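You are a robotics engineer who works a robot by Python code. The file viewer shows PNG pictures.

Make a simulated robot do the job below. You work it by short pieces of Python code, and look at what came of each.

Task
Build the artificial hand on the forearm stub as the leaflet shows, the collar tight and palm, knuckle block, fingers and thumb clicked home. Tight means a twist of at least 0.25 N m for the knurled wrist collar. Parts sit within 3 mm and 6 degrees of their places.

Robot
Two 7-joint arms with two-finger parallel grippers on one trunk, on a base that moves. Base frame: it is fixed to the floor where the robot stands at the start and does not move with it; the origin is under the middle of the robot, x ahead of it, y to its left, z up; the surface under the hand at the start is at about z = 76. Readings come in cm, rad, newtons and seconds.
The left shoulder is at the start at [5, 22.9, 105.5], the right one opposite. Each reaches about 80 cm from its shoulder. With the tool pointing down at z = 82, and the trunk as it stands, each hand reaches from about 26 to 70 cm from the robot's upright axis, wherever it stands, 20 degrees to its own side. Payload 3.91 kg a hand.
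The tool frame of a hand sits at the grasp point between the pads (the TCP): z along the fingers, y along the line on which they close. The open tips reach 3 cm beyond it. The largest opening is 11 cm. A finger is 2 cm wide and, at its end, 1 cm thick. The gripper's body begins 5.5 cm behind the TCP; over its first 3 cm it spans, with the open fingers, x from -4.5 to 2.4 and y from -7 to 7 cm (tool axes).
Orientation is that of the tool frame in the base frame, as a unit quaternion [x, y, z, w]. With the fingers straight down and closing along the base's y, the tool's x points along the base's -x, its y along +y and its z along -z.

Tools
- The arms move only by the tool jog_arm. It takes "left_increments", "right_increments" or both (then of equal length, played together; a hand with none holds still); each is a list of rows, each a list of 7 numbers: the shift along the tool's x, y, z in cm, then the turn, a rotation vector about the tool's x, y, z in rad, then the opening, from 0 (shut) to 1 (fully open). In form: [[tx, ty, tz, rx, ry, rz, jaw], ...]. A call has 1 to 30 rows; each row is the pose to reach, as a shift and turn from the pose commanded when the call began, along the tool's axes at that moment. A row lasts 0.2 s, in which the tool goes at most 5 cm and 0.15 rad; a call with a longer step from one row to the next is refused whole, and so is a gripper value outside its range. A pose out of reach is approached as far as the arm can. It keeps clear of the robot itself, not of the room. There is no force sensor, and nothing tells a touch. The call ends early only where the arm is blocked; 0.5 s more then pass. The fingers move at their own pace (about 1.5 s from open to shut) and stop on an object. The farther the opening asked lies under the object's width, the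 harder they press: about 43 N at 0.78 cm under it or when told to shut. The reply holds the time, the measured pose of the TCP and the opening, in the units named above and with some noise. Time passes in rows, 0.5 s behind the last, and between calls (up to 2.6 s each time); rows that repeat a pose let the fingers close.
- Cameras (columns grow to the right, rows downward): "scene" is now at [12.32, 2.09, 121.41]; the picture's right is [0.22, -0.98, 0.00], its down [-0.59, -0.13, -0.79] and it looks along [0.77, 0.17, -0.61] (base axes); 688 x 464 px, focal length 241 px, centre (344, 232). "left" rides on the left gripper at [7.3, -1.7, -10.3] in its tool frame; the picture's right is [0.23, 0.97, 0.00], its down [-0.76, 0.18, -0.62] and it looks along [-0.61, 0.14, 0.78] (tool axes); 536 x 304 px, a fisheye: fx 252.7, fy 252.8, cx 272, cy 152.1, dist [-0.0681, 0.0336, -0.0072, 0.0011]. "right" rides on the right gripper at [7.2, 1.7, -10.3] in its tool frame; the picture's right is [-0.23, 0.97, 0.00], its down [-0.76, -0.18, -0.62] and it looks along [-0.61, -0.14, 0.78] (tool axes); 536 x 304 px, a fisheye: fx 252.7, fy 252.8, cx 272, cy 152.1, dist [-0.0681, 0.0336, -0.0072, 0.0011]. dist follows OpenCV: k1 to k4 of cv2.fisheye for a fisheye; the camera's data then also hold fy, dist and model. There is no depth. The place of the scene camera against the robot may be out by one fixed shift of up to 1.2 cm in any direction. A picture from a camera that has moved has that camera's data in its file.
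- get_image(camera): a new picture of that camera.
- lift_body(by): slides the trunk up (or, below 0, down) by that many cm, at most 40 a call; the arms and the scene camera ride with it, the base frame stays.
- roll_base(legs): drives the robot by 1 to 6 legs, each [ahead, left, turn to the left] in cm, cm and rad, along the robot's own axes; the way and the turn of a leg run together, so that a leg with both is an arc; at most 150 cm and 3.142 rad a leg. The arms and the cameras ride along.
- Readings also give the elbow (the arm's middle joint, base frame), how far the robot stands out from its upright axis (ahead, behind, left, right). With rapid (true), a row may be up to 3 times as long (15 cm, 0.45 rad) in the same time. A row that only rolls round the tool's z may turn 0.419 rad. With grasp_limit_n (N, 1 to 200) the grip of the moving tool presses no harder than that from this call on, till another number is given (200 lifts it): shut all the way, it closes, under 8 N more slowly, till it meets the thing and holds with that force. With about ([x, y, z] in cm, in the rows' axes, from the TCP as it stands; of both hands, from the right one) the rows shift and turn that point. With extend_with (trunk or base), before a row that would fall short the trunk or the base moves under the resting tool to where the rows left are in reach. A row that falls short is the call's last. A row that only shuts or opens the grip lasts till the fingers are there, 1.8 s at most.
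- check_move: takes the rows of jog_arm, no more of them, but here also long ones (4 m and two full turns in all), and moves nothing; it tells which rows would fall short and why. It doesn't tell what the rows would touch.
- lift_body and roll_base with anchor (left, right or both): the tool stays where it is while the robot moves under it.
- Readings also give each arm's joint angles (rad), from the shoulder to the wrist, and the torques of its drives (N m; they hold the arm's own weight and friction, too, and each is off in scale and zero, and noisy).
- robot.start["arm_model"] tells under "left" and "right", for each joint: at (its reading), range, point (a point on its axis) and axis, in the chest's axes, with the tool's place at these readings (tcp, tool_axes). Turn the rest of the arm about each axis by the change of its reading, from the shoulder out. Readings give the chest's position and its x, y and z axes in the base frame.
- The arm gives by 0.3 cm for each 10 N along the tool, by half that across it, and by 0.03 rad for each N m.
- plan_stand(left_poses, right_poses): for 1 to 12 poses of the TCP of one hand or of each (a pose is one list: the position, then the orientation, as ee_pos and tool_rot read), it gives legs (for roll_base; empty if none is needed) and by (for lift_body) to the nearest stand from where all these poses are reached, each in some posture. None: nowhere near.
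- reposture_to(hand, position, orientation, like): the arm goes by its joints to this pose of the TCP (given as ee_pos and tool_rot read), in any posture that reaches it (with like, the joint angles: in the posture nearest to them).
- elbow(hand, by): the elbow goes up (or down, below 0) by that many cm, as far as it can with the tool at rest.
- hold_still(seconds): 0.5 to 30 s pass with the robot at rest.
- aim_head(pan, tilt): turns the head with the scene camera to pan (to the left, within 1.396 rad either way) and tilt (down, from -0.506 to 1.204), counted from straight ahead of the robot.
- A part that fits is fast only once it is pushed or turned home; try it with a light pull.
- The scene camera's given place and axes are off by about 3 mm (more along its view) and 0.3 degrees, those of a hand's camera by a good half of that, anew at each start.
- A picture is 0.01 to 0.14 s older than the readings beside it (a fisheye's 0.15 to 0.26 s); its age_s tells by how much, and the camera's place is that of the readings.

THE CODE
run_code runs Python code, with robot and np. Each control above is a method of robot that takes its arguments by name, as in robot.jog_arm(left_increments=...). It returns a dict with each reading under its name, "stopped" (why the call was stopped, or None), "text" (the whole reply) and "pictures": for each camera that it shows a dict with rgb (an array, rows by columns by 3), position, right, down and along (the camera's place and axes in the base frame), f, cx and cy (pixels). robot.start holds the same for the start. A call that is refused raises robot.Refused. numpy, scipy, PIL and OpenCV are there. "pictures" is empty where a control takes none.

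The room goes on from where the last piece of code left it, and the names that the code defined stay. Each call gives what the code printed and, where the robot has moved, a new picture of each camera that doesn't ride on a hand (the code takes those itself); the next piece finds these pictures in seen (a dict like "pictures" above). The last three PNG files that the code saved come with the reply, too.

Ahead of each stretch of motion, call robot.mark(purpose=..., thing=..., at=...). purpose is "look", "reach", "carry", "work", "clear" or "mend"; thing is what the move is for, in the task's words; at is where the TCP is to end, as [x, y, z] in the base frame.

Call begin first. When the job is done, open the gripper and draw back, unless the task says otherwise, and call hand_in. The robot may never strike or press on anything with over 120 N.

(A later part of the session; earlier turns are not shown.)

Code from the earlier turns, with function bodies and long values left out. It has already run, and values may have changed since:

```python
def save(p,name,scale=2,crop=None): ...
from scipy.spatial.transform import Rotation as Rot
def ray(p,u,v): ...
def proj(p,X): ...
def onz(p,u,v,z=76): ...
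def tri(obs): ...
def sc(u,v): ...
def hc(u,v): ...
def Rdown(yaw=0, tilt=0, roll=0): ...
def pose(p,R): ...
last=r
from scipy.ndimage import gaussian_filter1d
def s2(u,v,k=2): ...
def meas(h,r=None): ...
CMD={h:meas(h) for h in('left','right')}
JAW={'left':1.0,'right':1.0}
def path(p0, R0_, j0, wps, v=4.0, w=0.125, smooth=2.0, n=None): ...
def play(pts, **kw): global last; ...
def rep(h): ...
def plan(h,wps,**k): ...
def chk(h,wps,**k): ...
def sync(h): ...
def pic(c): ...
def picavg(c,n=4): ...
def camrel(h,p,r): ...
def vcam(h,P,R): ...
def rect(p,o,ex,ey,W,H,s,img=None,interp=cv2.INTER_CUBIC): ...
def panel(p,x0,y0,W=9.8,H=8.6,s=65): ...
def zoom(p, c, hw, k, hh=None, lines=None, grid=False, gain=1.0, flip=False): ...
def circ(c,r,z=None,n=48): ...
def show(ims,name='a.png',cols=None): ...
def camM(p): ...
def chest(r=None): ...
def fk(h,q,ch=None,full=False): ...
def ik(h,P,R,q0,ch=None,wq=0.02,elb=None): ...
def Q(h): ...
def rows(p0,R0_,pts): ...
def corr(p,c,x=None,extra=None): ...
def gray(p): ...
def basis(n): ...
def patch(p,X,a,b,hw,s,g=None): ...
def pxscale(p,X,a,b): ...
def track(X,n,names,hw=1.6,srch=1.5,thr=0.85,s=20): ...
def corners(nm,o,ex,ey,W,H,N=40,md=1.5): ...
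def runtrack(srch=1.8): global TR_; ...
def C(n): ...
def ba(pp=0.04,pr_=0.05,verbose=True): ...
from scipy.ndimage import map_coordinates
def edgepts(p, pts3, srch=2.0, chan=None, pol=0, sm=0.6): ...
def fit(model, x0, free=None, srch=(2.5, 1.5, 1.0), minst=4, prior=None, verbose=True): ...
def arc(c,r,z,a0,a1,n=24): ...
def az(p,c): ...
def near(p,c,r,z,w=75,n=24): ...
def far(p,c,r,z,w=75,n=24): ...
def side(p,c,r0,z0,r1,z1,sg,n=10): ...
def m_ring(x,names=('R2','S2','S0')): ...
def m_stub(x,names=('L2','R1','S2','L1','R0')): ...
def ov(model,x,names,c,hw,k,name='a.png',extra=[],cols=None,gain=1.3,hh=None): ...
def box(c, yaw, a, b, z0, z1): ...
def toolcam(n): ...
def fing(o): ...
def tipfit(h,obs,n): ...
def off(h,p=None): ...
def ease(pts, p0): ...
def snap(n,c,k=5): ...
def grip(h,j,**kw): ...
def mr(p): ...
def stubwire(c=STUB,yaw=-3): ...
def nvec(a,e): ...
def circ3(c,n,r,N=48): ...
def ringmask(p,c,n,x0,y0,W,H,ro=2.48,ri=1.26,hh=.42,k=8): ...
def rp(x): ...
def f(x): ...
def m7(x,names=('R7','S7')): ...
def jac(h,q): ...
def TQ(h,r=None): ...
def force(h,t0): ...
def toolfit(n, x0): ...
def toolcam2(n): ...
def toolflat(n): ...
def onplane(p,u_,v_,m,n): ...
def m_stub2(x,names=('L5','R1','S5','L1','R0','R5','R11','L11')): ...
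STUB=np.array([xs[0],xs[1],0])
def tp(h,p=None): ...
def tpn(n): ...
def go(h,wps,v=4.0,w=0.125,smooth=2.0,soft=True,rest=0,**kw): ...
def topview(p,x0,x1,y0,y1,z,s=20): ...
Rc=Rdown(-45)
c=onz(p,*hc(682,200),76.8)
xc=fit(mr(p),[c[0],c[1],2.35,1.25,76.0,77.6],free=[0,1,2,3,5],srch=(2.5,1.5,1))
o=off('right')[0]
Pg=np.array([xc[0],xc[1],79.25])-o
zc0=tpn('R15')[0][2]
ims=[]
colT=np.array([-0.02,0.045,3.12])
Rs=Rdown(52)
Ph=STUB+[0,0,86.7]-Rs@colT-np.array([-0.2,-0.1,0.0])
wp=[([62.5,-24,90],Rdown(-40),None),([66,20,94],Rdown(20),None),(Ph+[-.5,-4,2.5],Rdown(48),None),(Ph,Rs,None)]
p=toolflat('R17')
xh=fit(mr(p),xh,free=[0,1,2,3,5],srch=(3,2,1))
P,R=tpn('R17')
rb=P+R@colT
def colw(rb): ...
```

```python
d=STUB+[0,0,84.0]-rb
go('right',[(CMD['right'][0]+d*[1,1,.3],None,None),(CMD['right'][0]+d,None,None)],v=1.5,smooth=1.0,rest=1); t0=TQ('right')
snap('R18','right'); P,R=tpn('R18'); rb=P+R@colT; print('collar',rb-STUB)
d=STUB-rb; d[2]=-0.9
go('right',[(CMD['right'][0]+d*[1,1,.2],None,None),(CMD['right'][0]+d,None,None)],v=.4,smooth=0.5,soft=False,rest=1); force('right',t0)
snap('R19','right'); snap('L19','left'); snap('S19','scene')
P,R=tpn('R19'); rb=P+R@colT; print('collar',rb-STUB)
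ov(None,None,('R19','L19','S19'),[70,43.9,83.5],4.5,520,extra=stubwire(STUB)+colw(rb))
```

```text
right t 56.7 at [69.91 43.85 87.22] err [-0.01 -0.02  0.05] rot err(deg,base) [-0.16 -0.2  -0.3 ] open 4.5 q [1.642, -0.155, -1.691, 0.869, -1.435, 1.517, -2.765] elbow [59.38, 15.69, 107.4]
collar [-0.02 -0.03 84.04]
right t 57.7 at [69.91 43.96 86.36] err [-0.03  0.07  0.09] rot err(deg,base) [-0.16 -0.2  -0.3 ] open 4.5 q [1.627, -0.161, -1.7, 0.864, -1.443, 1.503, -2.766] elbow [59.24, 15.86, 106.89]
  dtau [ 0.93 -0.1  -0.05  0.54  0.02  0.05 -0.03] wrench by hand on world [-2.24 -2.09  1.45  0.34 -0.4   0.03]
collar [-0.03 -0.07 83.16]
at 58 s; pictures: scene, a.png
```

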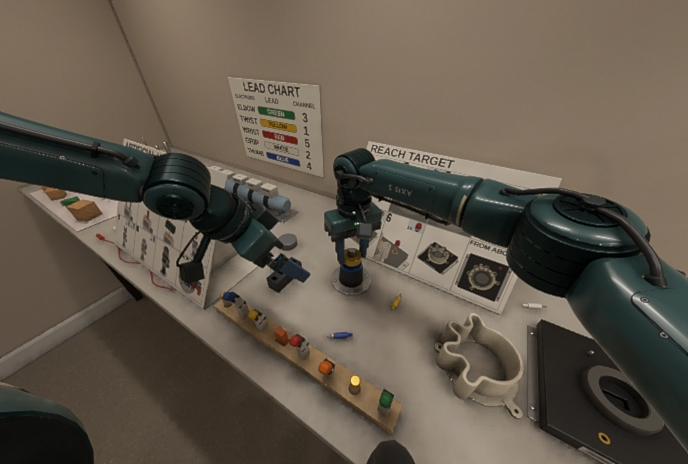

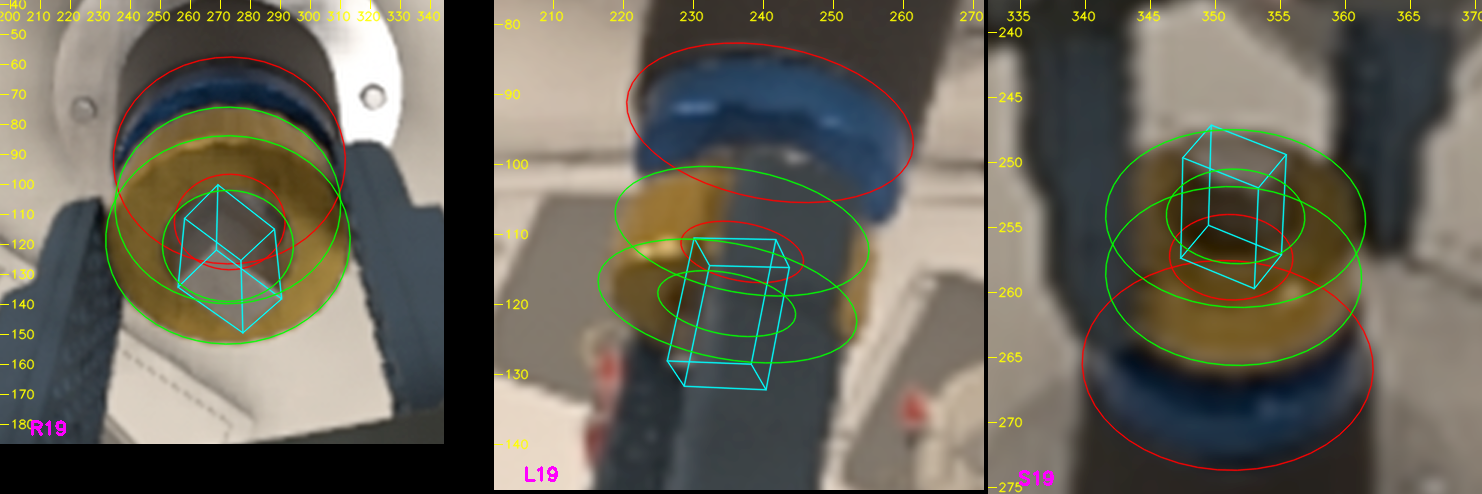

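```python
def fz(h,t0,ax=np.array([0,0,-1.])):
    J=jac(h,Q(h)); w=1/np.array([.5,.5,.4,.4,.08,.08,.06]); d=TQ(h)-t0
    A=np.vstack([J.T*w[:,None],np.diag([.05,.05,.02,2,2,4])]); F=np.linalg.lstsq(A,np.r_[d*w,np.zeros(6)],rcond=None)[0]
    return F[:3]@ax,F
def quiet(pts,**kw):
    global last
    h=list(pts)[0]; last=robot.jog_arm(**{h+'_increments':rows(*CMD[h],pts[h])},**kw); e=pts[h][-1]; CMD[h]=(e[0],e[1]); JAW[h]=e[2]
    if last['stopped']: print('STOPPED',last['stopped'],last['text'])
def press(h,t0,step,nmax,fmax,ax=np.array([0,0,-1.]),**kw):
    for i in range(nmax):
        P,R=CMD[h]; quiet({h:[(P+ax*step/2,R,JAW[h]),(P+ax*step,R,JAW[h])]},**kw); f,F=fz(h,t0,ax); m=meas(h)[0]; t=tp(h)[0]
        print('cmd',CMD[h][0],'meas',m,'cam',t,'lag',round((CMD[h][0]-m)@ax,2),'F',round(f,1),F,'open',last[h+'_opening'])
        if f>fmax or last['stopped']: break
    return f
press('right',t0,0.4,4,4)
snap('R20','right'); snap('L20','left'); snap('S20','scene')
P,R=tpn('R20'); rb=P+R@colT; print('collar',rb-STUB)
ov(None,None,('R20','L20','S20'),[70,43.9,83.5],4.5,520,extra=stubwire(STUB)+colw(rb))
```

```text
cmd [69.94 43.89 85.87] meas [69.91 43.9  85.76] cam [69.97 43.85 85.89] lag -0.11 F -1.0 [-0.06  1.31  0.97 -0.26 -0.06  0.01] open 4.5
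cmd [69.94 43.89 85.47] meas [69.99 44.05 85.75] cam [70.   43.85 85.65] lag 0.28 F 6.4 [ 0.44  1.42 -6.39 -0.21  0.02  0.05] open 4.5
collar [ 0.1  -0.05 82.53]
at 59 s; pictures: scene, a.png
```

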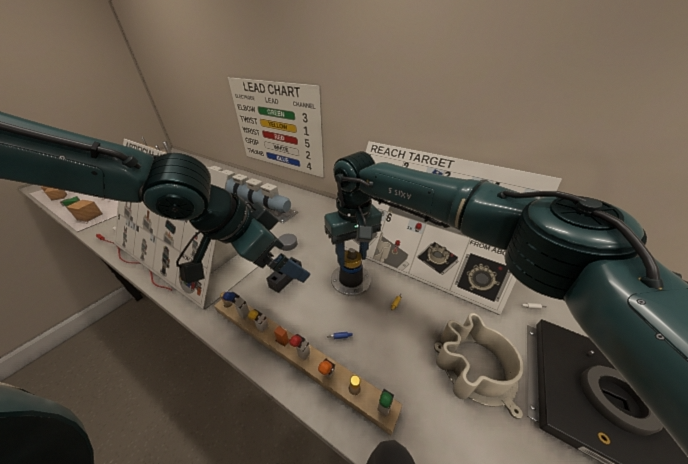

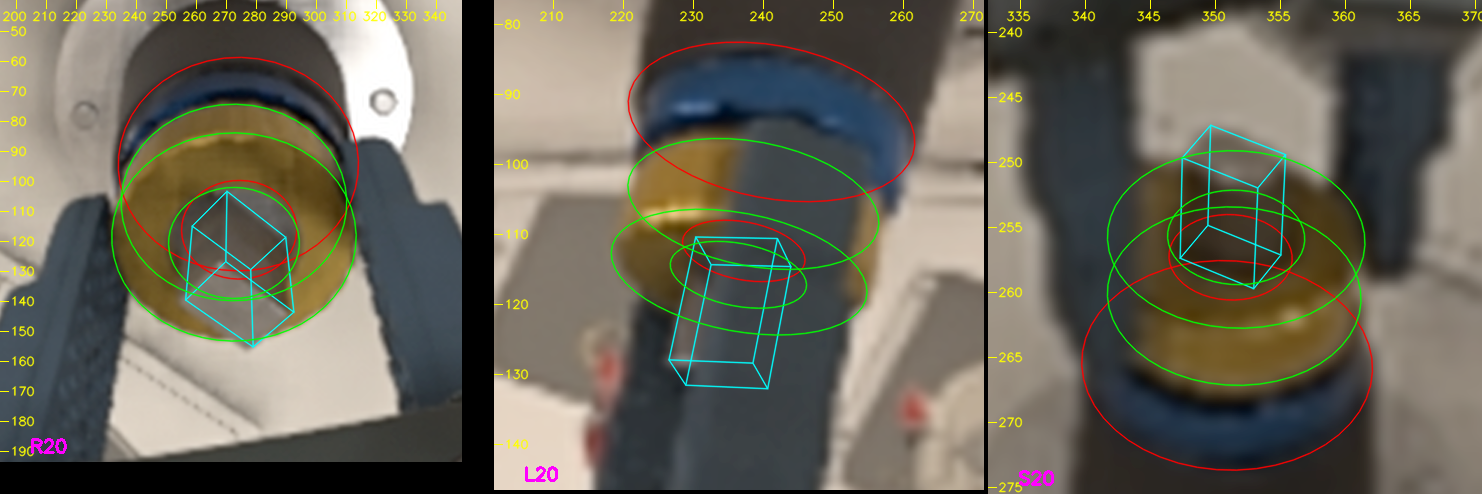

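```python
robot.mark(purpose='work',thing='wrist collar',at=[69.9,43.9,85.1])
def turn(h,deg,dz,step=0.3,**kw):
    P,R=CMD[h]; n=int(np.ceil(abs(np.radians(deg))/step)); 
    pts=[(P+[0,0,dz*(i+1)/n],Rot.from_euler('z',-deg*(i+1)/n,degrees=True).as_matrix()@R,JAW[h]) for i in range(n)]
    quiet({h:pts},rapid=True,**kw); f,F=fz(h,t0); m,Rm=meas(h)
    print('cmd',CMD[h][0],'meas',m,'cam',tp(h)[0],'F',round(f,1),F[:2],'q7',Q(h)[6],'tau7',TQ(h)[6],'rot err',np.degrees(Rot.from_matrix(Rm@CMD[h][1].T).as_rotvec()),'open',last[h+'_opening'])
turn('right',110,-0.06)
snap('R21','right'); snap('L21','left'); snap('S21','scene')
P,R=tpn('R21'); rb=P+R@colT; print('collar',rb-STUB)
ov(None,None,('R21','L21','S21'),[70,43.9,83.5],4.5,520,extra=colw(rb))
```

```text
cmd [69.94 43.89 85.41] meas [69.96 44.11 85.63] cam [69.86 43.98 85.49] F 6.5 [-0.48 -3.66] q7 -0.853 tau7 -0.05 rot err [ 0.61 -0.08  0.  ] open 4.5
collar [ 0.03  0.07 82.37]
at 61 s; pictures: scene, a.png
```

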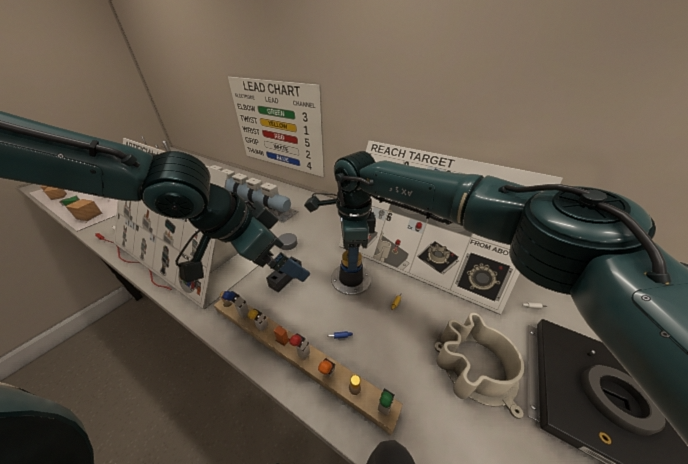

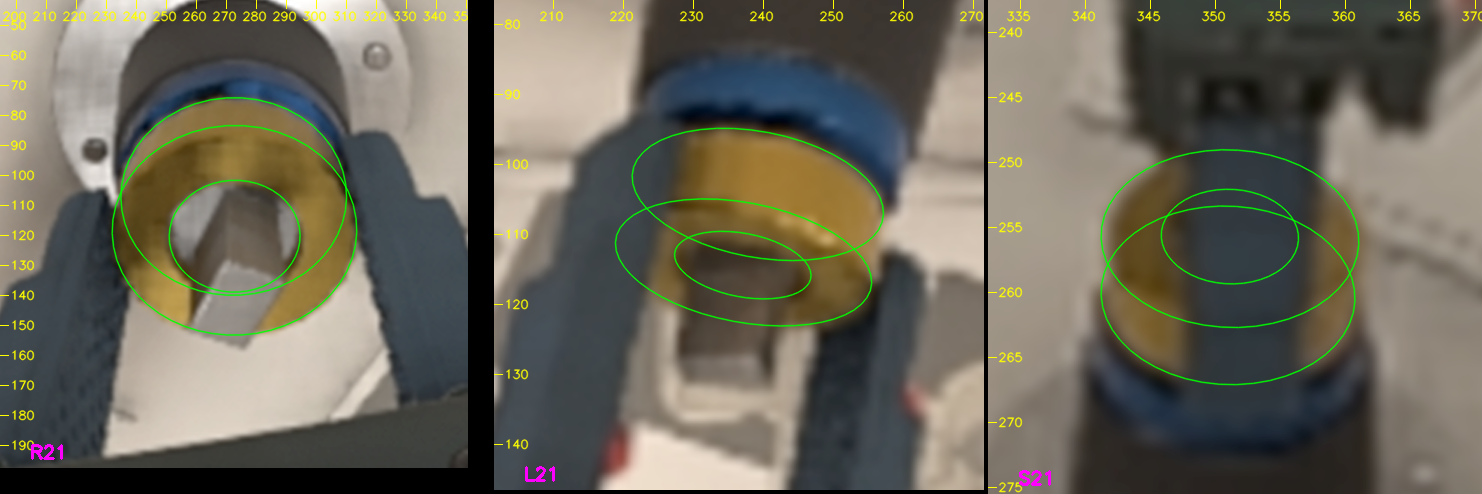

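```python
def turn(h,deg,dz,step=0.3,dxy=(0,0),**kw):
    P,R=CMD[h]; n=int(np.ceil(abs(np.radians(deg))/step)); 
    pts=[(P+np.array([dxy[0],dxy[1],dz])*(i+1)/n,Rot.from_euler('z',-deg*(i+1)/n,degrees=True).as_matrix()@R,JAW[h]) for i in range(n)]
    quiet({h:pts},rapid=True,**kw); f,F=fz(h,t0); m,Rm=meas(h)
    print('cmd',CMD[h][0],'meas',m,'cam',tp(h)[0],'F',round(f,1),F[:2],'q7',Q(h)[6],'tau7',TQ(h)[6],'rot err',np.degrees(Rot.from_matrix(Rm@CMD[h][1].T).as_rotvec()),'open',last[h+'_opening'])
turn('right',110,-0.08,dxy=(0,.08))
if TQ('right')[6]<0.15: turn('right',100,-0.08)
snap('R22','right'); snap('L22','left'); snap('S22','scene')
P,R=tpn('R22'); rb=P+R@colT; print('collar',rb-STUB)
ov(None,None,('R22','L22','S22'),[70,43.9,83],4.5,520,extra=colw(rb)[:1])
```

```text
cmd [69.94 43.97 85.33] meas [69.87 43.87 85.35] cam [69.67 43.96 85.46] F 2.1 [ 1.43 -0.07] q7 1.049 tau7 -0.02 rot err [ 0.13 -0.1  -0.29] open 4.39
cmd [69.94 43.97 85.25] meas [69.92 44.   85.39] cam [69.89 44.02 85.26] F 4.5 [-0.68 -2.62] q7 2.773 tau7 -0.03 rot err [-0.07 -0.41 -0.38] open 4.39
collar [-0.02  0.1  82.14]
at 64 s; pictures: scene, a.png
```

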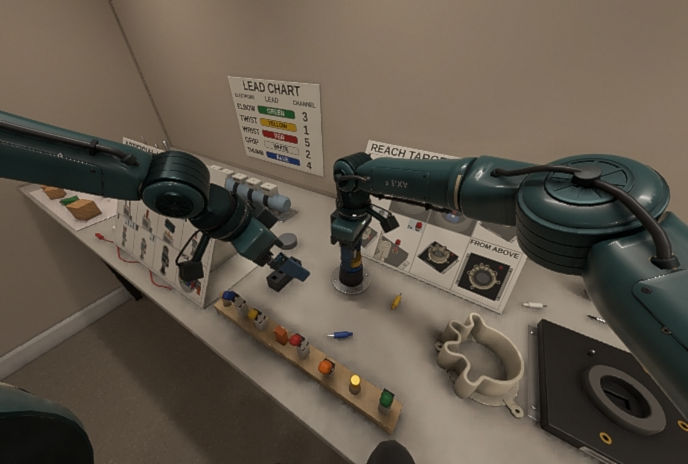

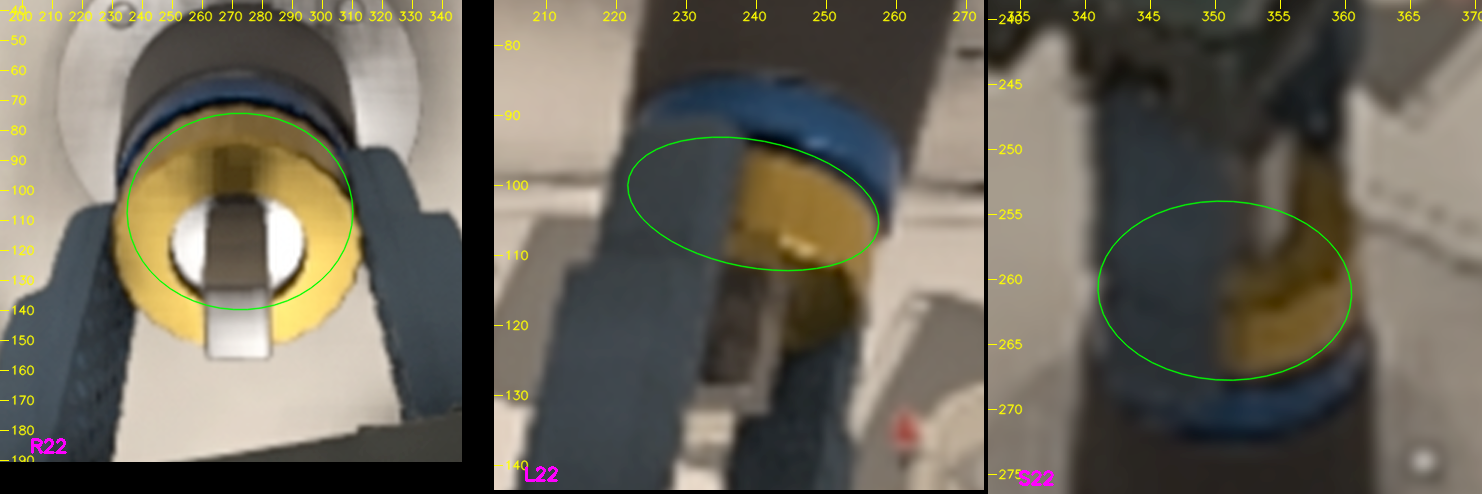

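```python
P,R=CMD['right']; P2=P+[0,0,0.3]
pts=[(P+[0,0,.1],R,0.53)]
quiet({'right':[(P,R,0.53)]})
n=15; pts=[(P+(P2-P)*min(1,(i+1)/3),Rot.from_euler('z',300*(i+1)/n,degrees=True).as_matrix()@R,0.53) for i in range(n)]
quiet({'right':pts+[(pts[-1][0],pts[-1][1],0.45)]},rapid=True); rep('right'); t0=TQ('right')
snap('L23','left'); snap('R23','right')
grip('right',0.0,grasp_limit_n=18)
turn('right',100,-0.15)
snap('R24','right'); snap('L24','left')
ov(None,None,('R23','L23','R24','L24'),[70,43.9,83],4,500,cols=2)
```

```text
right t 68.3 at [69.85 44.09 85.48] err [-0.09  0.12 -0.07] rot err(deg,base) [ 0.06 -0.22  0.3 ] open 5.2 q [1.623, -0.159, -1.712, 0.867, -1.436, 1.487, -2.424] elbow [59.31, 16.12, 106.66]
right t 69.3 at [69.92 43.94 85.6 ] err [-0.02 -0.03  0.05] rot err(deg,base) [-0.05 -0.25 -0.2 ] open 4.41 q [1.623, -0.161, -1.714, 0.867, -1.436, 1.489, -2.416] elbow [59.31, 16.12, 106.66]
cmd [69.94 43.97 85.4 ] meas [69.87 44.07 85.38] cam [69.84 43.84 85.44] F 4.9 [-1.88 -2.39] q7 -0.679 tau7 -0.02 rot err [-0.06 -0.09 -0.49] open 4.41
at 71 s; pictures: scene, a.png
```

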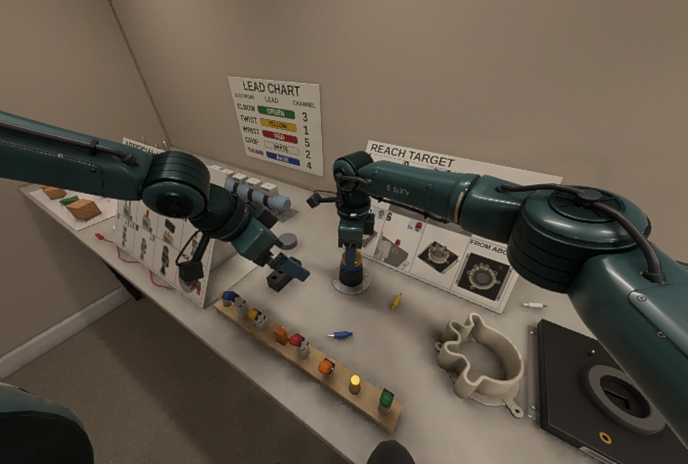

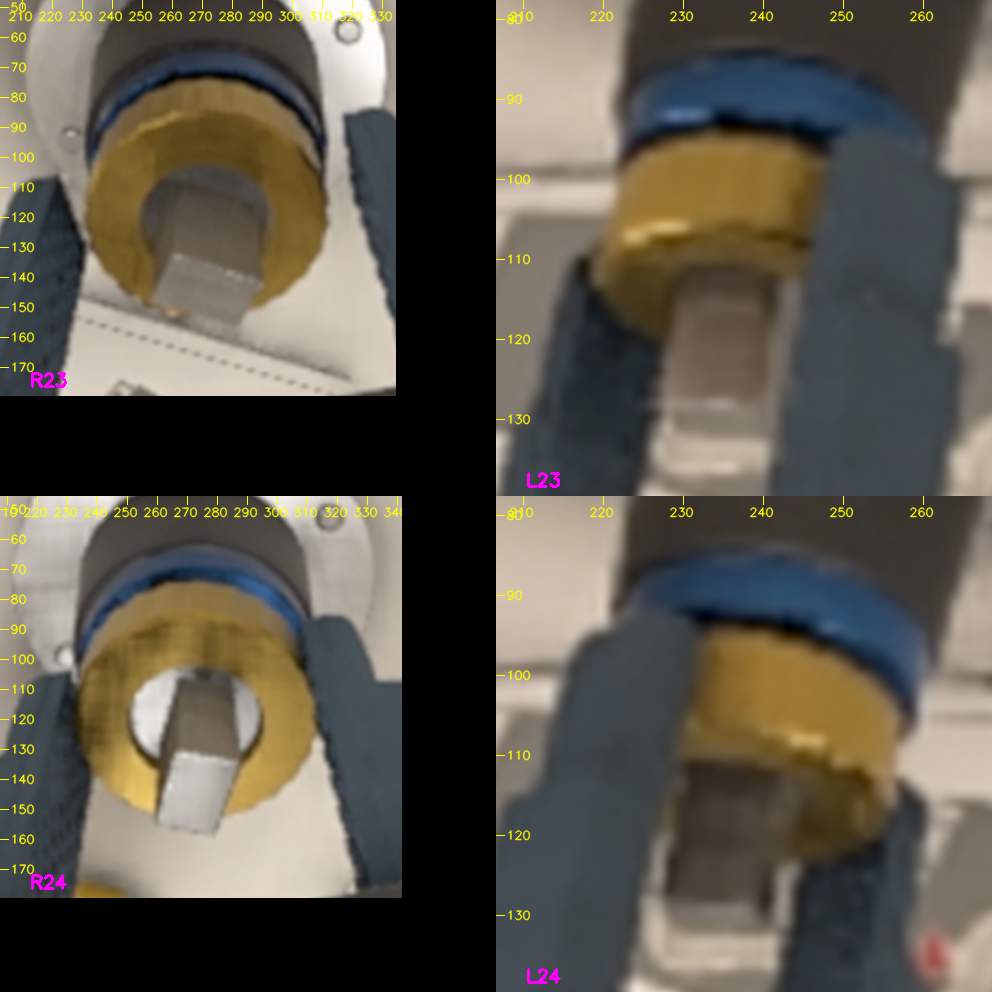

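```python
for i in range(3):
    turn('right',40,-0.03,step=0.25)
    if TQ('right')[6]>0.08: break
snap('R25','right'); snap('L25','left')
ov(None,None,('R25','L25'),[70,43.9,83],4,640,cols=2)
```

```text
cmd [69.94 43.97 85.37] meas [70.01 44.05 85.47] cam [69.75 43.91 85.37] F 3.6 [-5.44 -5.61] q7 0.012 tau7 -0.03 rot err [ 0.23 -0.12 -0.14] open 4.41
cmd [69.94 43.97 85.34] meas [70.   44.05 85.44] cam [69.86 44.01 85.39] F 3.4 [-4.85 -3.77] q7 0.712 tau7 -0.02 rot err [ 0.19 -0.66 -0.42] open 4.41
cmd [69.94 43.97 85.31] meas [70.05 44.02 85.46] cam [69.97 43.99 85.51] F 3.7 [-2.33 -1.32] q7 1.395 tau7 -0.03 rot err [ 0.08 -0.47 -0.38] open 4.41
at 74 s; pictures: scene, a.png
```

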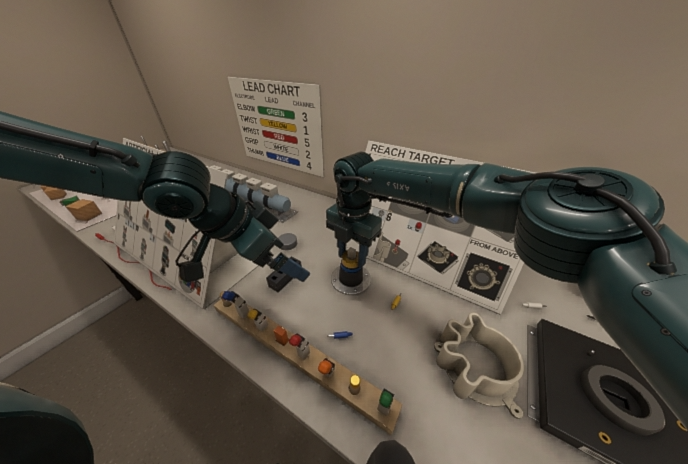

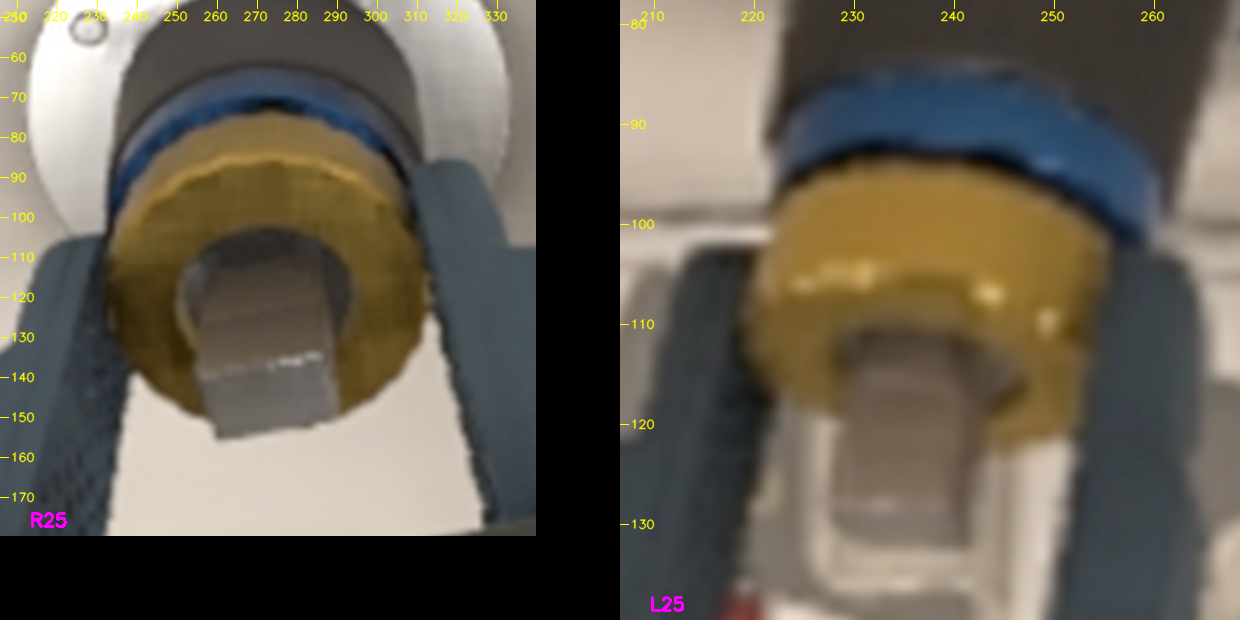

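```python
def prof(n,a,r=2.29,z0=80.6,z1=84.2):
    p=C(n); z=np.arange(z0,z1,0.01); out=[]
    for da in(-6,0,6):
        t=np.radians(a+da); X=np.stack([np.full_like(z,STUB[0]+r*np.cos(t)),np.full_like(z,STUB[1]+r*np.sin(t)),z],1); uv=proj(p,X)
        out.append(np.stack([map_coordinates(p['rgb'][...,c].astype(float),[uv[:,1],uv[:,0]],order=3) for c in range(3)],1))
    return z,np.mean(out,0)
def edges(n,a):
    z,v=prof(n,a); g=gaussian_filter1d(v,5,axis=0,order=1); m=(z>81.6)&(z<83.3); zc=z[m][g[m,0].argmax()]; m=(z>80.7)&(z<81.3); zw=z[m][(g[m,2]-g[m,0]).argmax()]
    return round(zc,2),round(zw,2),round(zc-zw,2)
for n,As in(('L19',(205,)),('L20',(205,)),('L21',(150,135)),('L22',(135,120)),('L23',(165,190)),('L24',(150,135)),('L25',(150,165,180))):
    print(n,[edges(n,a) for a in As])
ov(None,None,('L20','L21','L22','L23','L24','L25'),[70,43.9,82.5],3.2,500,cols=3,extra=[np.array([[STUB[0]+2.29*np.cos(np.radians(157)),STUB[1]+2.29*np.sin(np.radians(157)),z]]) for z in(81,82,83,84)])
```

```text
L19 [(np.float64(83.24), np.float64(80.98), np.float64(2.26))]
L20 [(np.float64(82.61), np.float64(80.98), np.float64(1.63))]
L21 [(np.float64(82.47), np.float64(80.96), np.float64(1.51)), (np.float64(82.47), np.float64(80.91), np.float64(1.56))]
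L22 [(np.float64(82.4), np.float64(80.94), np.float64(1.46)), (np.float64(82.37), np.float64(80.88), np.float64(1.49))]
L23 [(np.float64(82.41), np.float64(80.99), np.float64(1.42)), (np.float64(82.45), np.float64(81.01), np.float64(1.44))]
L24 [(np.float64(82.37), np.float64(81.0), np.float64(1.37)), (np.float64(82.37), np.float64(80.96), np.float64(1.41))]
L25 [(np.float64(82.32), np.float64(80.97), np.float64(1.35)), (np.float64(82.35), np.float64(81.0), np.float64(1.35)), (np.float64(82.32), np.float64(81.03), np.float64(1.29))]
at 74 s; pictures: a.png
```

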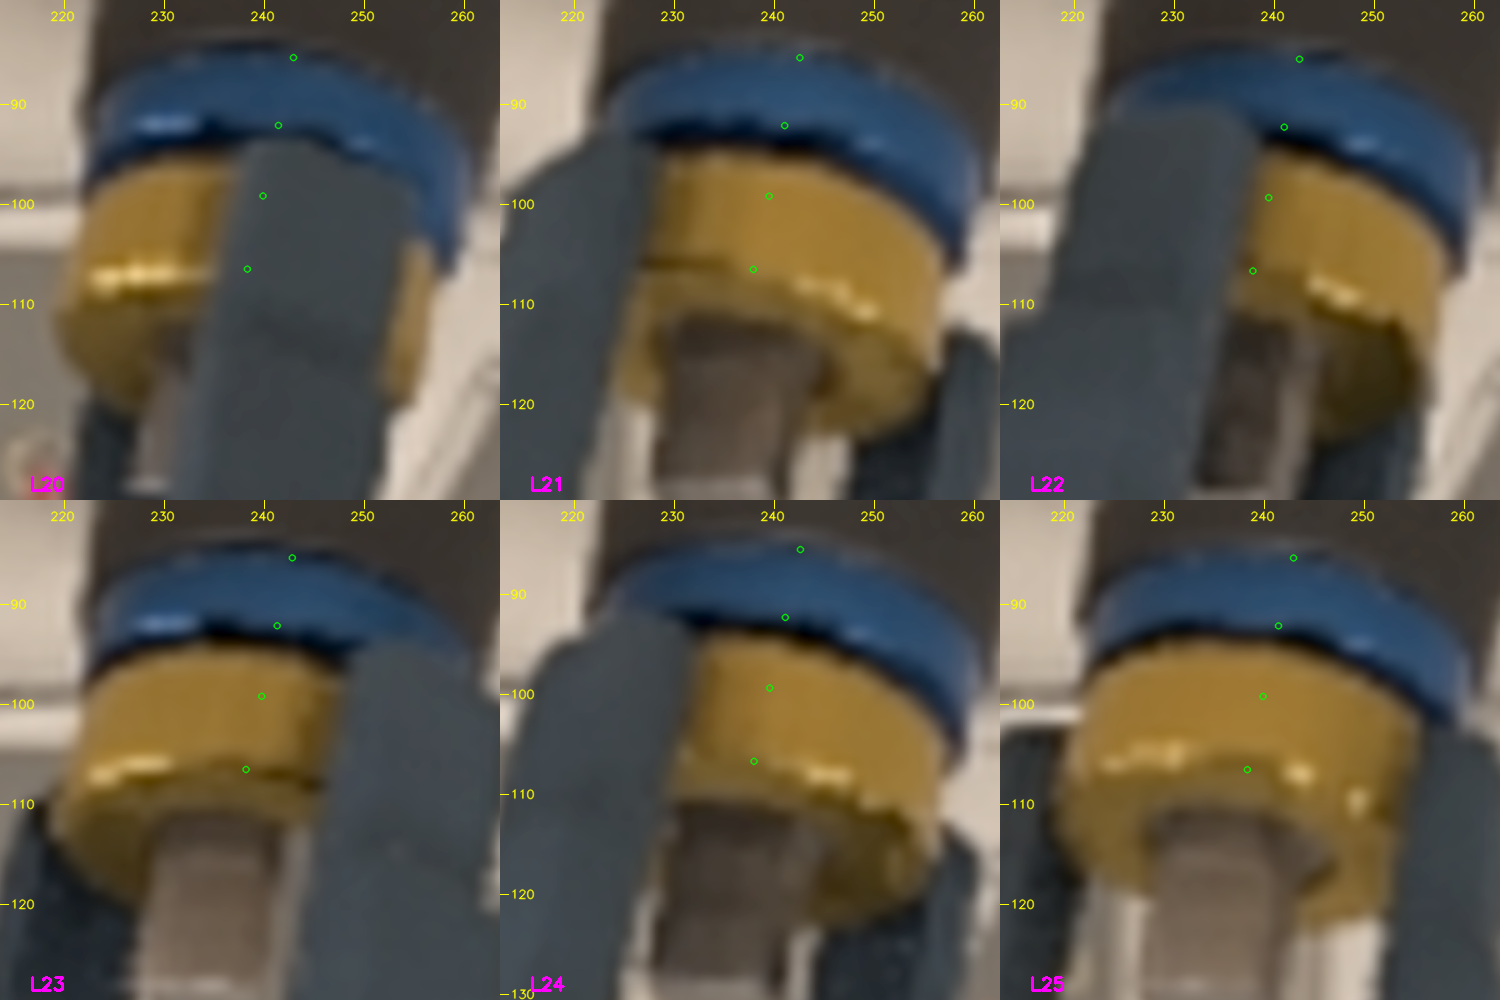

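```python
turn('right',82,-0.03,step=0.3,dxy=(.04,.04))
def backswing(deg,dz=0.1):
    global t0
    P,R=CMD['right']; quiet({'right':[(P,R,0.53)]}); n=int(np.ceil(deg/21))
    pts=[(P+np.array([0,0,dz])*min(1,(i+1)/3),Rot.from_euler('z',deg*(i+1)/n,degrees=True).as_matrix()@R,0.53) for i in range(n)]
    quiet({'right':pts},rapid=True); t0=TQ('right'); grip('right',0.0)
if TQ('right')[6]<0.08:
    backswing(320)
    for dg in (100,60,50,50,50):
        turn('right',dg,-dg*0.0006,step=0.3)
        if TQ('right')[6]>0.08: break
snap('R26','right'); snap('L26','left')
print([edges('L26',a) for a in (120,135,150,165,180,200)])
ov(None,None,('R26','L26'),[70,43.9,83],4,640,cols=2)
```

```text
cmd [69.98 44.01 85.28] meas [69.98 43.97 85.4 ] cam [69.85 44.04 85.4 ] F 3.8 [5.49 3.81] q7 2.805 tau7 -0.12 rot err [-0.16 -0.16 -0.32] open 4.41
right t 81.0 at [69.97 43.93 85.36] err [-0.01 -0.08 -0.02] rot err(deg,base) [ 0.26 -0.01  0.05] open 4.52 q [1.613, -0.162, -1.703, 0.857, -1.447, 1.491, -2.738] elbow [59.58, 16.19, 106.38]
cmd [69.98 44.01 85.32] meas [69.97 43.96 85.32] cam [69.76 43.76 85.32] F -1.5 [-1.77  1.13] q7 -0.998 tau7 -0.06 rot err [-0.15 -0.31 -0.05] open 4.52
cmd [69.98 44.01 85.28] meas [70.02 43.95 85.43] cam [69.78 43.8  85.33] F -1.9 [-0.45  0.23] q7 0.047 tau7 0.0 rot err [-0.03 -0.16 -0.36] open 4.52
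cmd [69.98 44.01 85.25] meas [70.03 43.94 85.41] cam [69.74 44.   85.25] F -0.9 [-2.55 -0.25] q7 0.913 tau7 -0.04 rot err [-0.09 -0.13 -0.08] open 4.52
cmd [69.98 44.01 85.22] meas [70.02 43.94 85.38] cam [69.84 44.07 85.18] F 1.8 [-0.72  0.82] q7 1.78 tau7 -0.05 rot err [-0.17 -0.19 -0.27] open 4.52
cmd [69.98 44.01 85.19] meas [69.96 43.95 85.29] cam [69.86 44.01 85.2 ] F 2.6 [3.48 4.5 ] q7 2.628 tau7 -0.05 rot err [-0.32 -0.03 -0.02] open 4.52
[(np.float64(82.3), np.float64(81.04), np.float64(1.26)), (np.float64(82.34), np.float64(81.09), np.float64(1.25)), (np.float64(82.31), np.float64(81.09), np.float64(1.22)), (np.float64(82.32), np.float64(81.12), np.float64(1.2)), (np.float64(82.23), np.float64(81.13), np.float64(1.1)), (np.float64(81.7), np.float64(81.12), np.float64(0.58))]
at 87 s; pictures: scene, a.png
```

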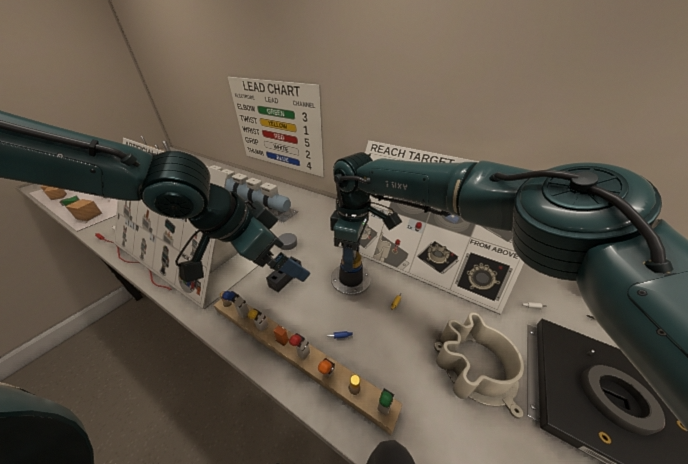

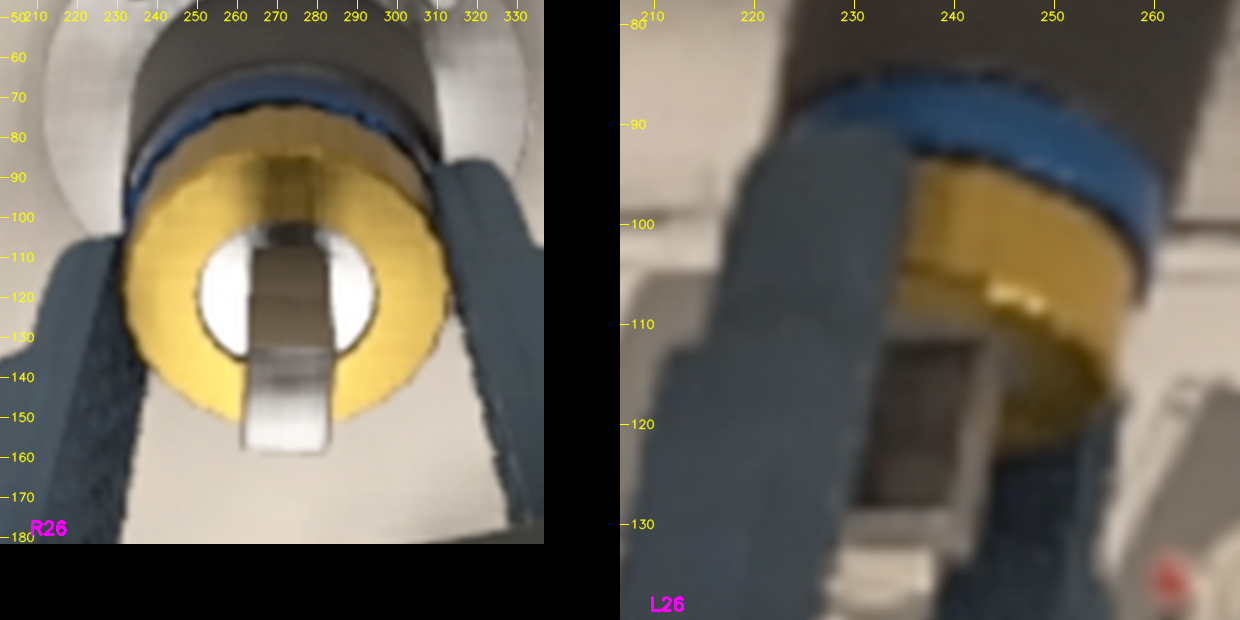

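```python
backswing(310,0.15)
for dg in (70,50,50,50,50,45):
    turn('right',dg,-dg*0.0005,step=0.3)
    if TQ('right')[6]>0.08: break
snap('R27','right'); snap('L27','left')
print([edges('L27',a) for a in (120,135,150,165,180,200)])
ov(None,None,('R27','L27'),[70,43.9,83],4,640,cols=2)
```

```text
right t 92.1 at [69.98 43.96 85.32] err [ 0.   -0.05 -0.02] rot err(deg,base) [-0.1  -0.05  0.05] open 4.41 q [1.62, -0.166, -1.717, 0.85, -1.433, 1.489, -2.74] elbow [59.33, 15.97, 106.51]
cmd [69.98 44.01 85.31] meas [69.98 43.97 85.29] cam [70.03 43.82 85.3 ] F -0.6 [-2.12 -0.27] q7 -1.522 tau7 -0.05 rot err [-0.11  0.02  0.08] open 4.41
cmd [69.98 44.01 85.28] meas [69.99 43.98 85.27] cam [69.86 43.94 85.22] F -0.0 [-2.45 -0.53] q7 -0.653 tau7 -0.02 rot err [0.04 0.25 0.11] open 4.41
cmd [69.98 44.01 85.26] meas [70.05 44.02 85.28] cam [69.89 43.81 85.08] F -0.5 [-2.89  0.19] q7 0.209 tau7 0.22 rot err [ 0.16 -0.04  0.57] open 4.41
[(np.float64(82.12), np.float64(80.88), np.float64(1.24)), (np.float64(81.68), np.float64(80.94), np.float64(0.74)), (np.float64(81.75), np.float64(80.96), np.float64(0.79)), (np.float64(81.7), np.float64(80.98), np.float64(0.72)), (np.float64(82.12), np.float64(81.0), np.float64(1.12)), (np.float64(82.22), np.float64(81.03), np.float64(1.19))]
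at 96 s; pictures: scene, a.png
```

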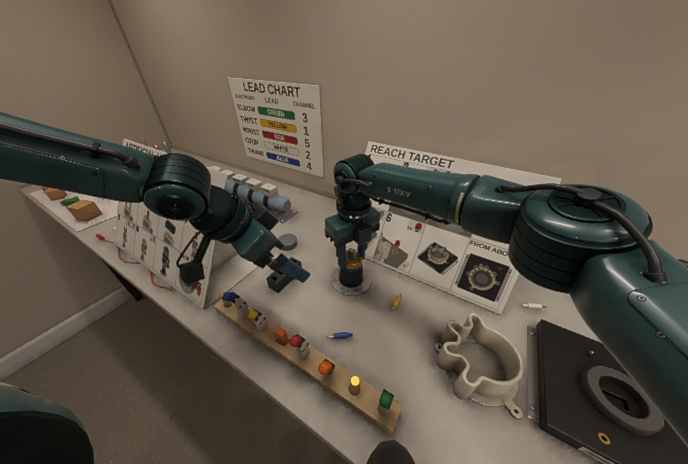

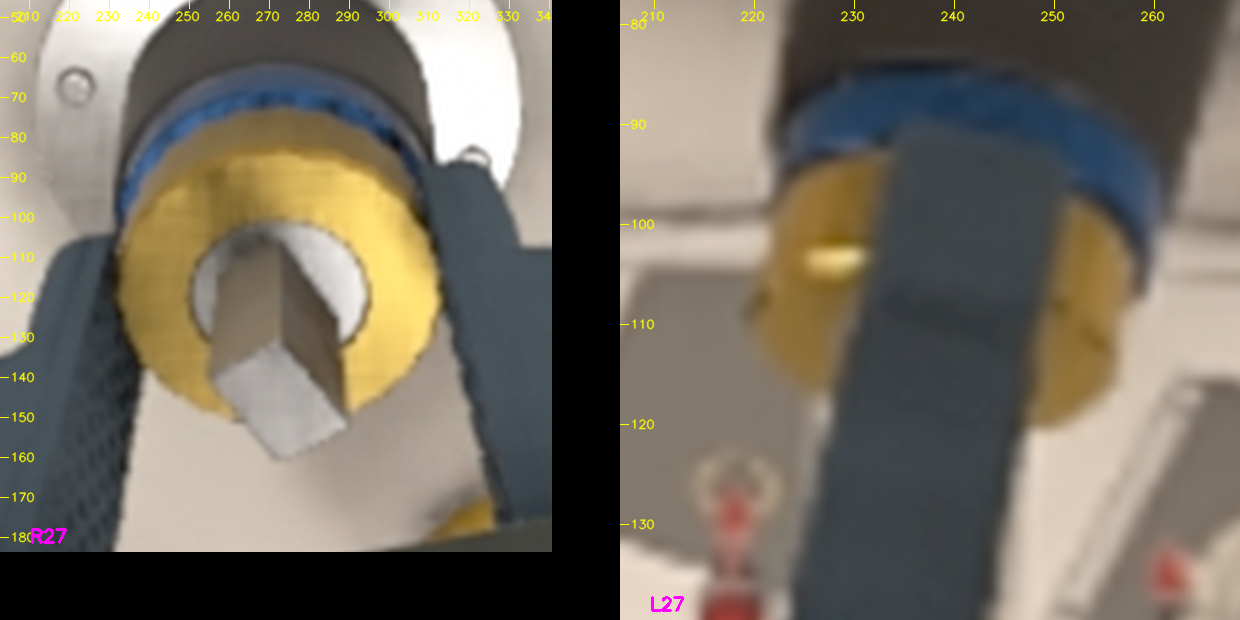

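```python
for i in range(3):
    turn('right',7,0,step=0.07)
    if TQ('right')[6]>0.34: break
```

```text
cmd [69.98 44.01 85.26] meas [70.06 44.03 85.28] cam [69.74 43.92 85.09] F -0.8 [-1.9   0.77] q7 0.33 tau7 0.26 rot err [ 0.05 -0.1   0.59] open 4.41
cmd [69.98 44.01 85.26] meas [70.05 44.02 85.28] cam [69.81 43.82 85.22] F -0.6 [-1.93  0.73] q7 0.449 tau7 0.27 rot err [ 0.03 -0.36  0.77] open 4.41
cmd [69.98 44.01 85.26] meas [70.04 44.01 85.28] cam [69.83 43.91 85.17] F -0.7 [-1.23  2.48] q7 0.565 tau7 0.33 rot err [-0.25  0.03  0.77] open 4.41
at 98 s; pictures: scene
```

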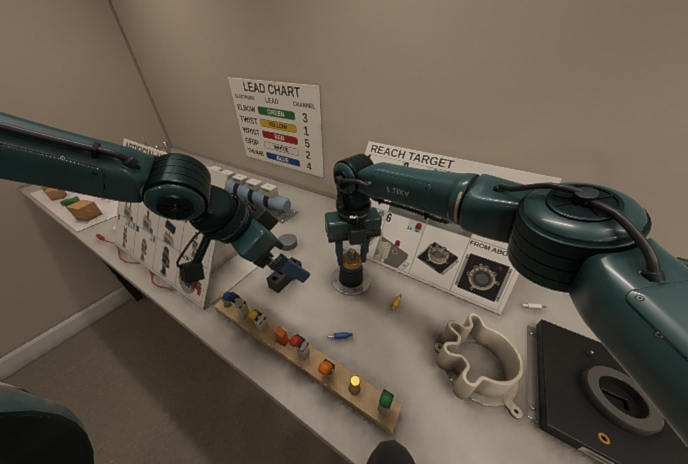

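```python
turn('right',10,0,step=0.09)
pc=[tri([(C('S2'),595.7,265.0),(C('R1'),96.8,193.0),(C('R2'),*hc(384,119))]),
    tri([(C('S2'),602.0,276.0),(C('R1'),90.8,183.3),(C('R2'),*hc(467,70))]),
    tri([(C('S2'),653.5,285.5),(C('R1'),71.5,184.0)]),
    tri([(C('S2'),644.5,274.8),(C('R1'),77.7,193.3)]),
    tri([(C('S2'),607.2,271.8),(C('R1'),90.2,188.3),(C('R2'),*hc(398,56))]),
    tri([(C('S2'),623.7,275.0),(C('R1'),83.5,188.3)]),
    tri([(C('S2'),640.0,278.5),(C('R1'),77.3,188.5)])]
for x in pc: print(x)
show([zoom(C('R2'),(160,25),48,8,25,grid=True),zoom(C('S14'),(622,286),44,9,28,grid=True)],cols=1)
```

```text
cmd [69.98 44.01 85.26] meas [70.   43.98 85.28] cam [69.66 43.84 85.26] F -0.1 [0.48 3.33] q7 0.754 tau7 0.23 rot err [-0.08 -0.14  0.32] open 4.52
(array([92.52, -5.38, 84.23]), [[-0.1, 0.1], [-0.1, -0.1], [-0.7, 0.8]])
(array([89.44, -5.85, 84.03]), [[-0.3, -0.2], [-0.1, -0.1], [0.0, -0.5]])
(array([ 90.81, -14.35,  84.07]), [[-0.5, 0.4], [-0.2, 0.4]])
(array([ 94.43, -14.3 ,  83.83]), [[-0.0, 0.0], [0.0, 0.1]])
(array([91.2 , -7.07, 84.15]), [[-0.3, 0.1], [-0.2, -0.0], [-0.5, 0.4]])
(array([91.73, -9.97, 84.09]), [[-0.3, 0.2], [-0.1, 0.2]])
(array([ 92.12, -12.72,  84.1 ]), [[-0.1, 0.1], [-0.0, 0.1]])
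at 99 s; pictures: scene, a.png
```

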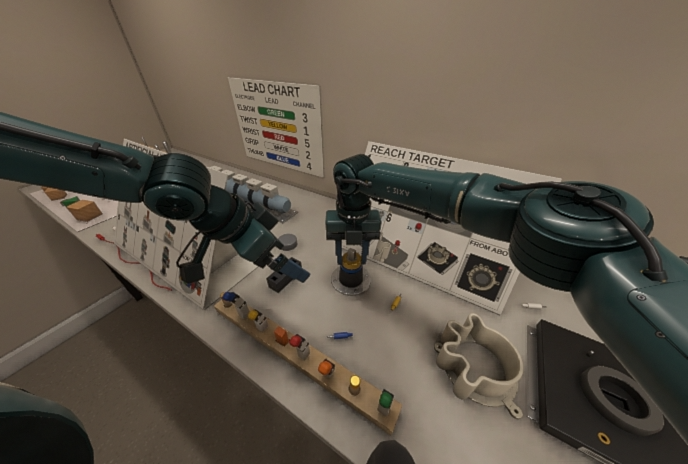

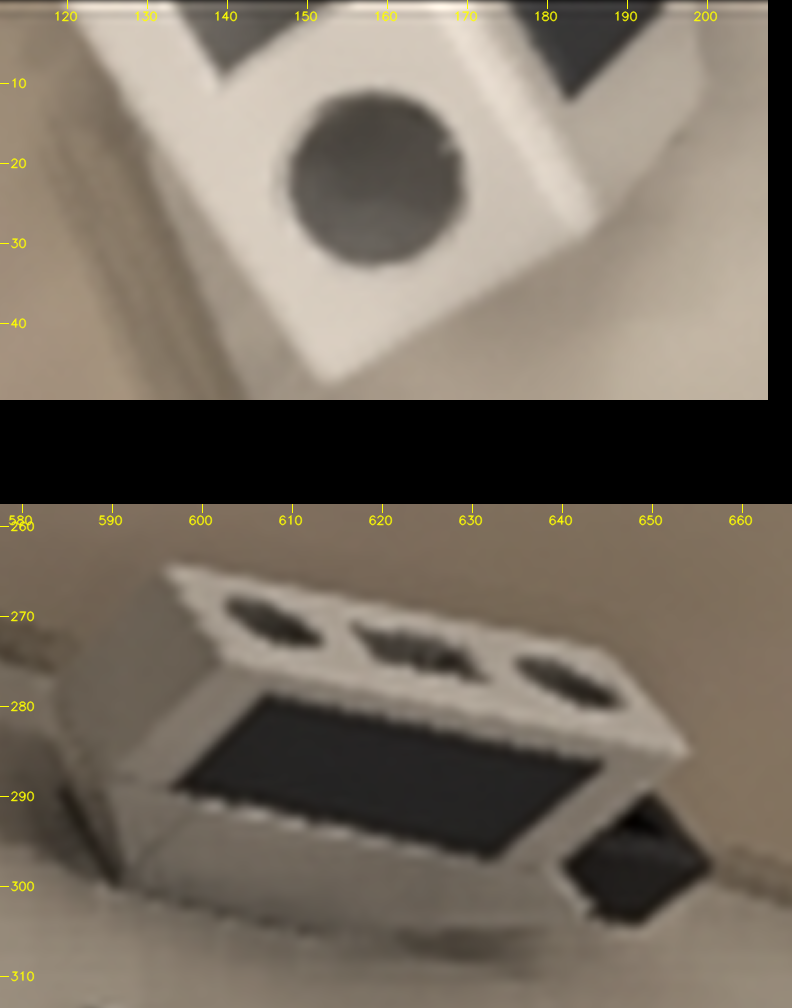

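```python
for a in (tri([(C('S0'),*sc(492,53)),(C('S2'),*s2(457,153))]),tri([(C('S0'),*sc(838,68)),(C('S2'),*s2(638,169))]),tri([(C('S0'),*sc(927,387)),(C('S2'),*s2(647,352))])): print('poster',a)
print('table back edge',onz(C('R7'),*hc(130,592)),onz(C('R7'),*hc(210,607)),onz(C('R14'),*hc(1190,495)),onz(C('R14'),*hc(1280,400)))
show([zoom(C('R14'),(520,145),16,18,30,grid=True,gain=1.5),zoom(C('S14'),(648,296),16,18,30,grid=True,gain=1.5)])
for tilt in (10,15,20):
    Rp=Rdown(9.2,tilt); Pp=np.array([91.7,-9.93,82.9])-2.2*Rp[:,2]
    print(tilt,ik('right',Pp,Rp,[1.5,1.0,-1.5,.8,-1.4,1.3,-2.8]))
    chk('right',[([70,43.9,91],None,.6),([70,25,97],Rdown(-60),1),([78,-5,97],Rdown(-5,tilt),None),(Pp+[0,0,5],Rp,None),(Pp,None,None)],w=.25)
```

```text
poster (array([111.77, 119.65, 112.6 ]), [[0.2, -0.1], [-0.1, 0.1]])
poster (array([106.45,  74.04, 112.87]), [[0.0, -0.2], [-0.1, 0.3]])
poster (array([106.88,  74.42,  82.25]), [[0.2, -0.2], [-0.3, 0.3]])
table back edge [ 94.5 -42.   76. ] [ 95.96 -26.54  76.  ] [ 98.68 -25.67  76.  ] [ 98.09 -16.79  76.  ]
10 (array([ 1.57,  0.93, -1.65,  0.95, -1.57,  1.32, -2.98]), np.float64(1.4604618435106835))
24 rows: right hand would fall short: row 22, 23, 24 (row 22: joint 7 at its end (1 is at the shoulder); short by 1.6 cm and 0.017 rad; another posture of the arm reaches the last pose; with extend_with the robot looks for a place from which the rows are in reach)
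15 (array([ 1.57,  0.98, -1.66,  1.01, -1.57,  1.23, -2.98]), np.float64(0.5237452005688862))
24 rows: every row is in reach
20 (array([ 1.51,  1.04, -1.57,  1.1 , -1.64,  1.16, -2.96]), np.float64(1.119500786815701e-05))
24 rows: every row is in reach
at 99 s; pictures: scene, a.png
```

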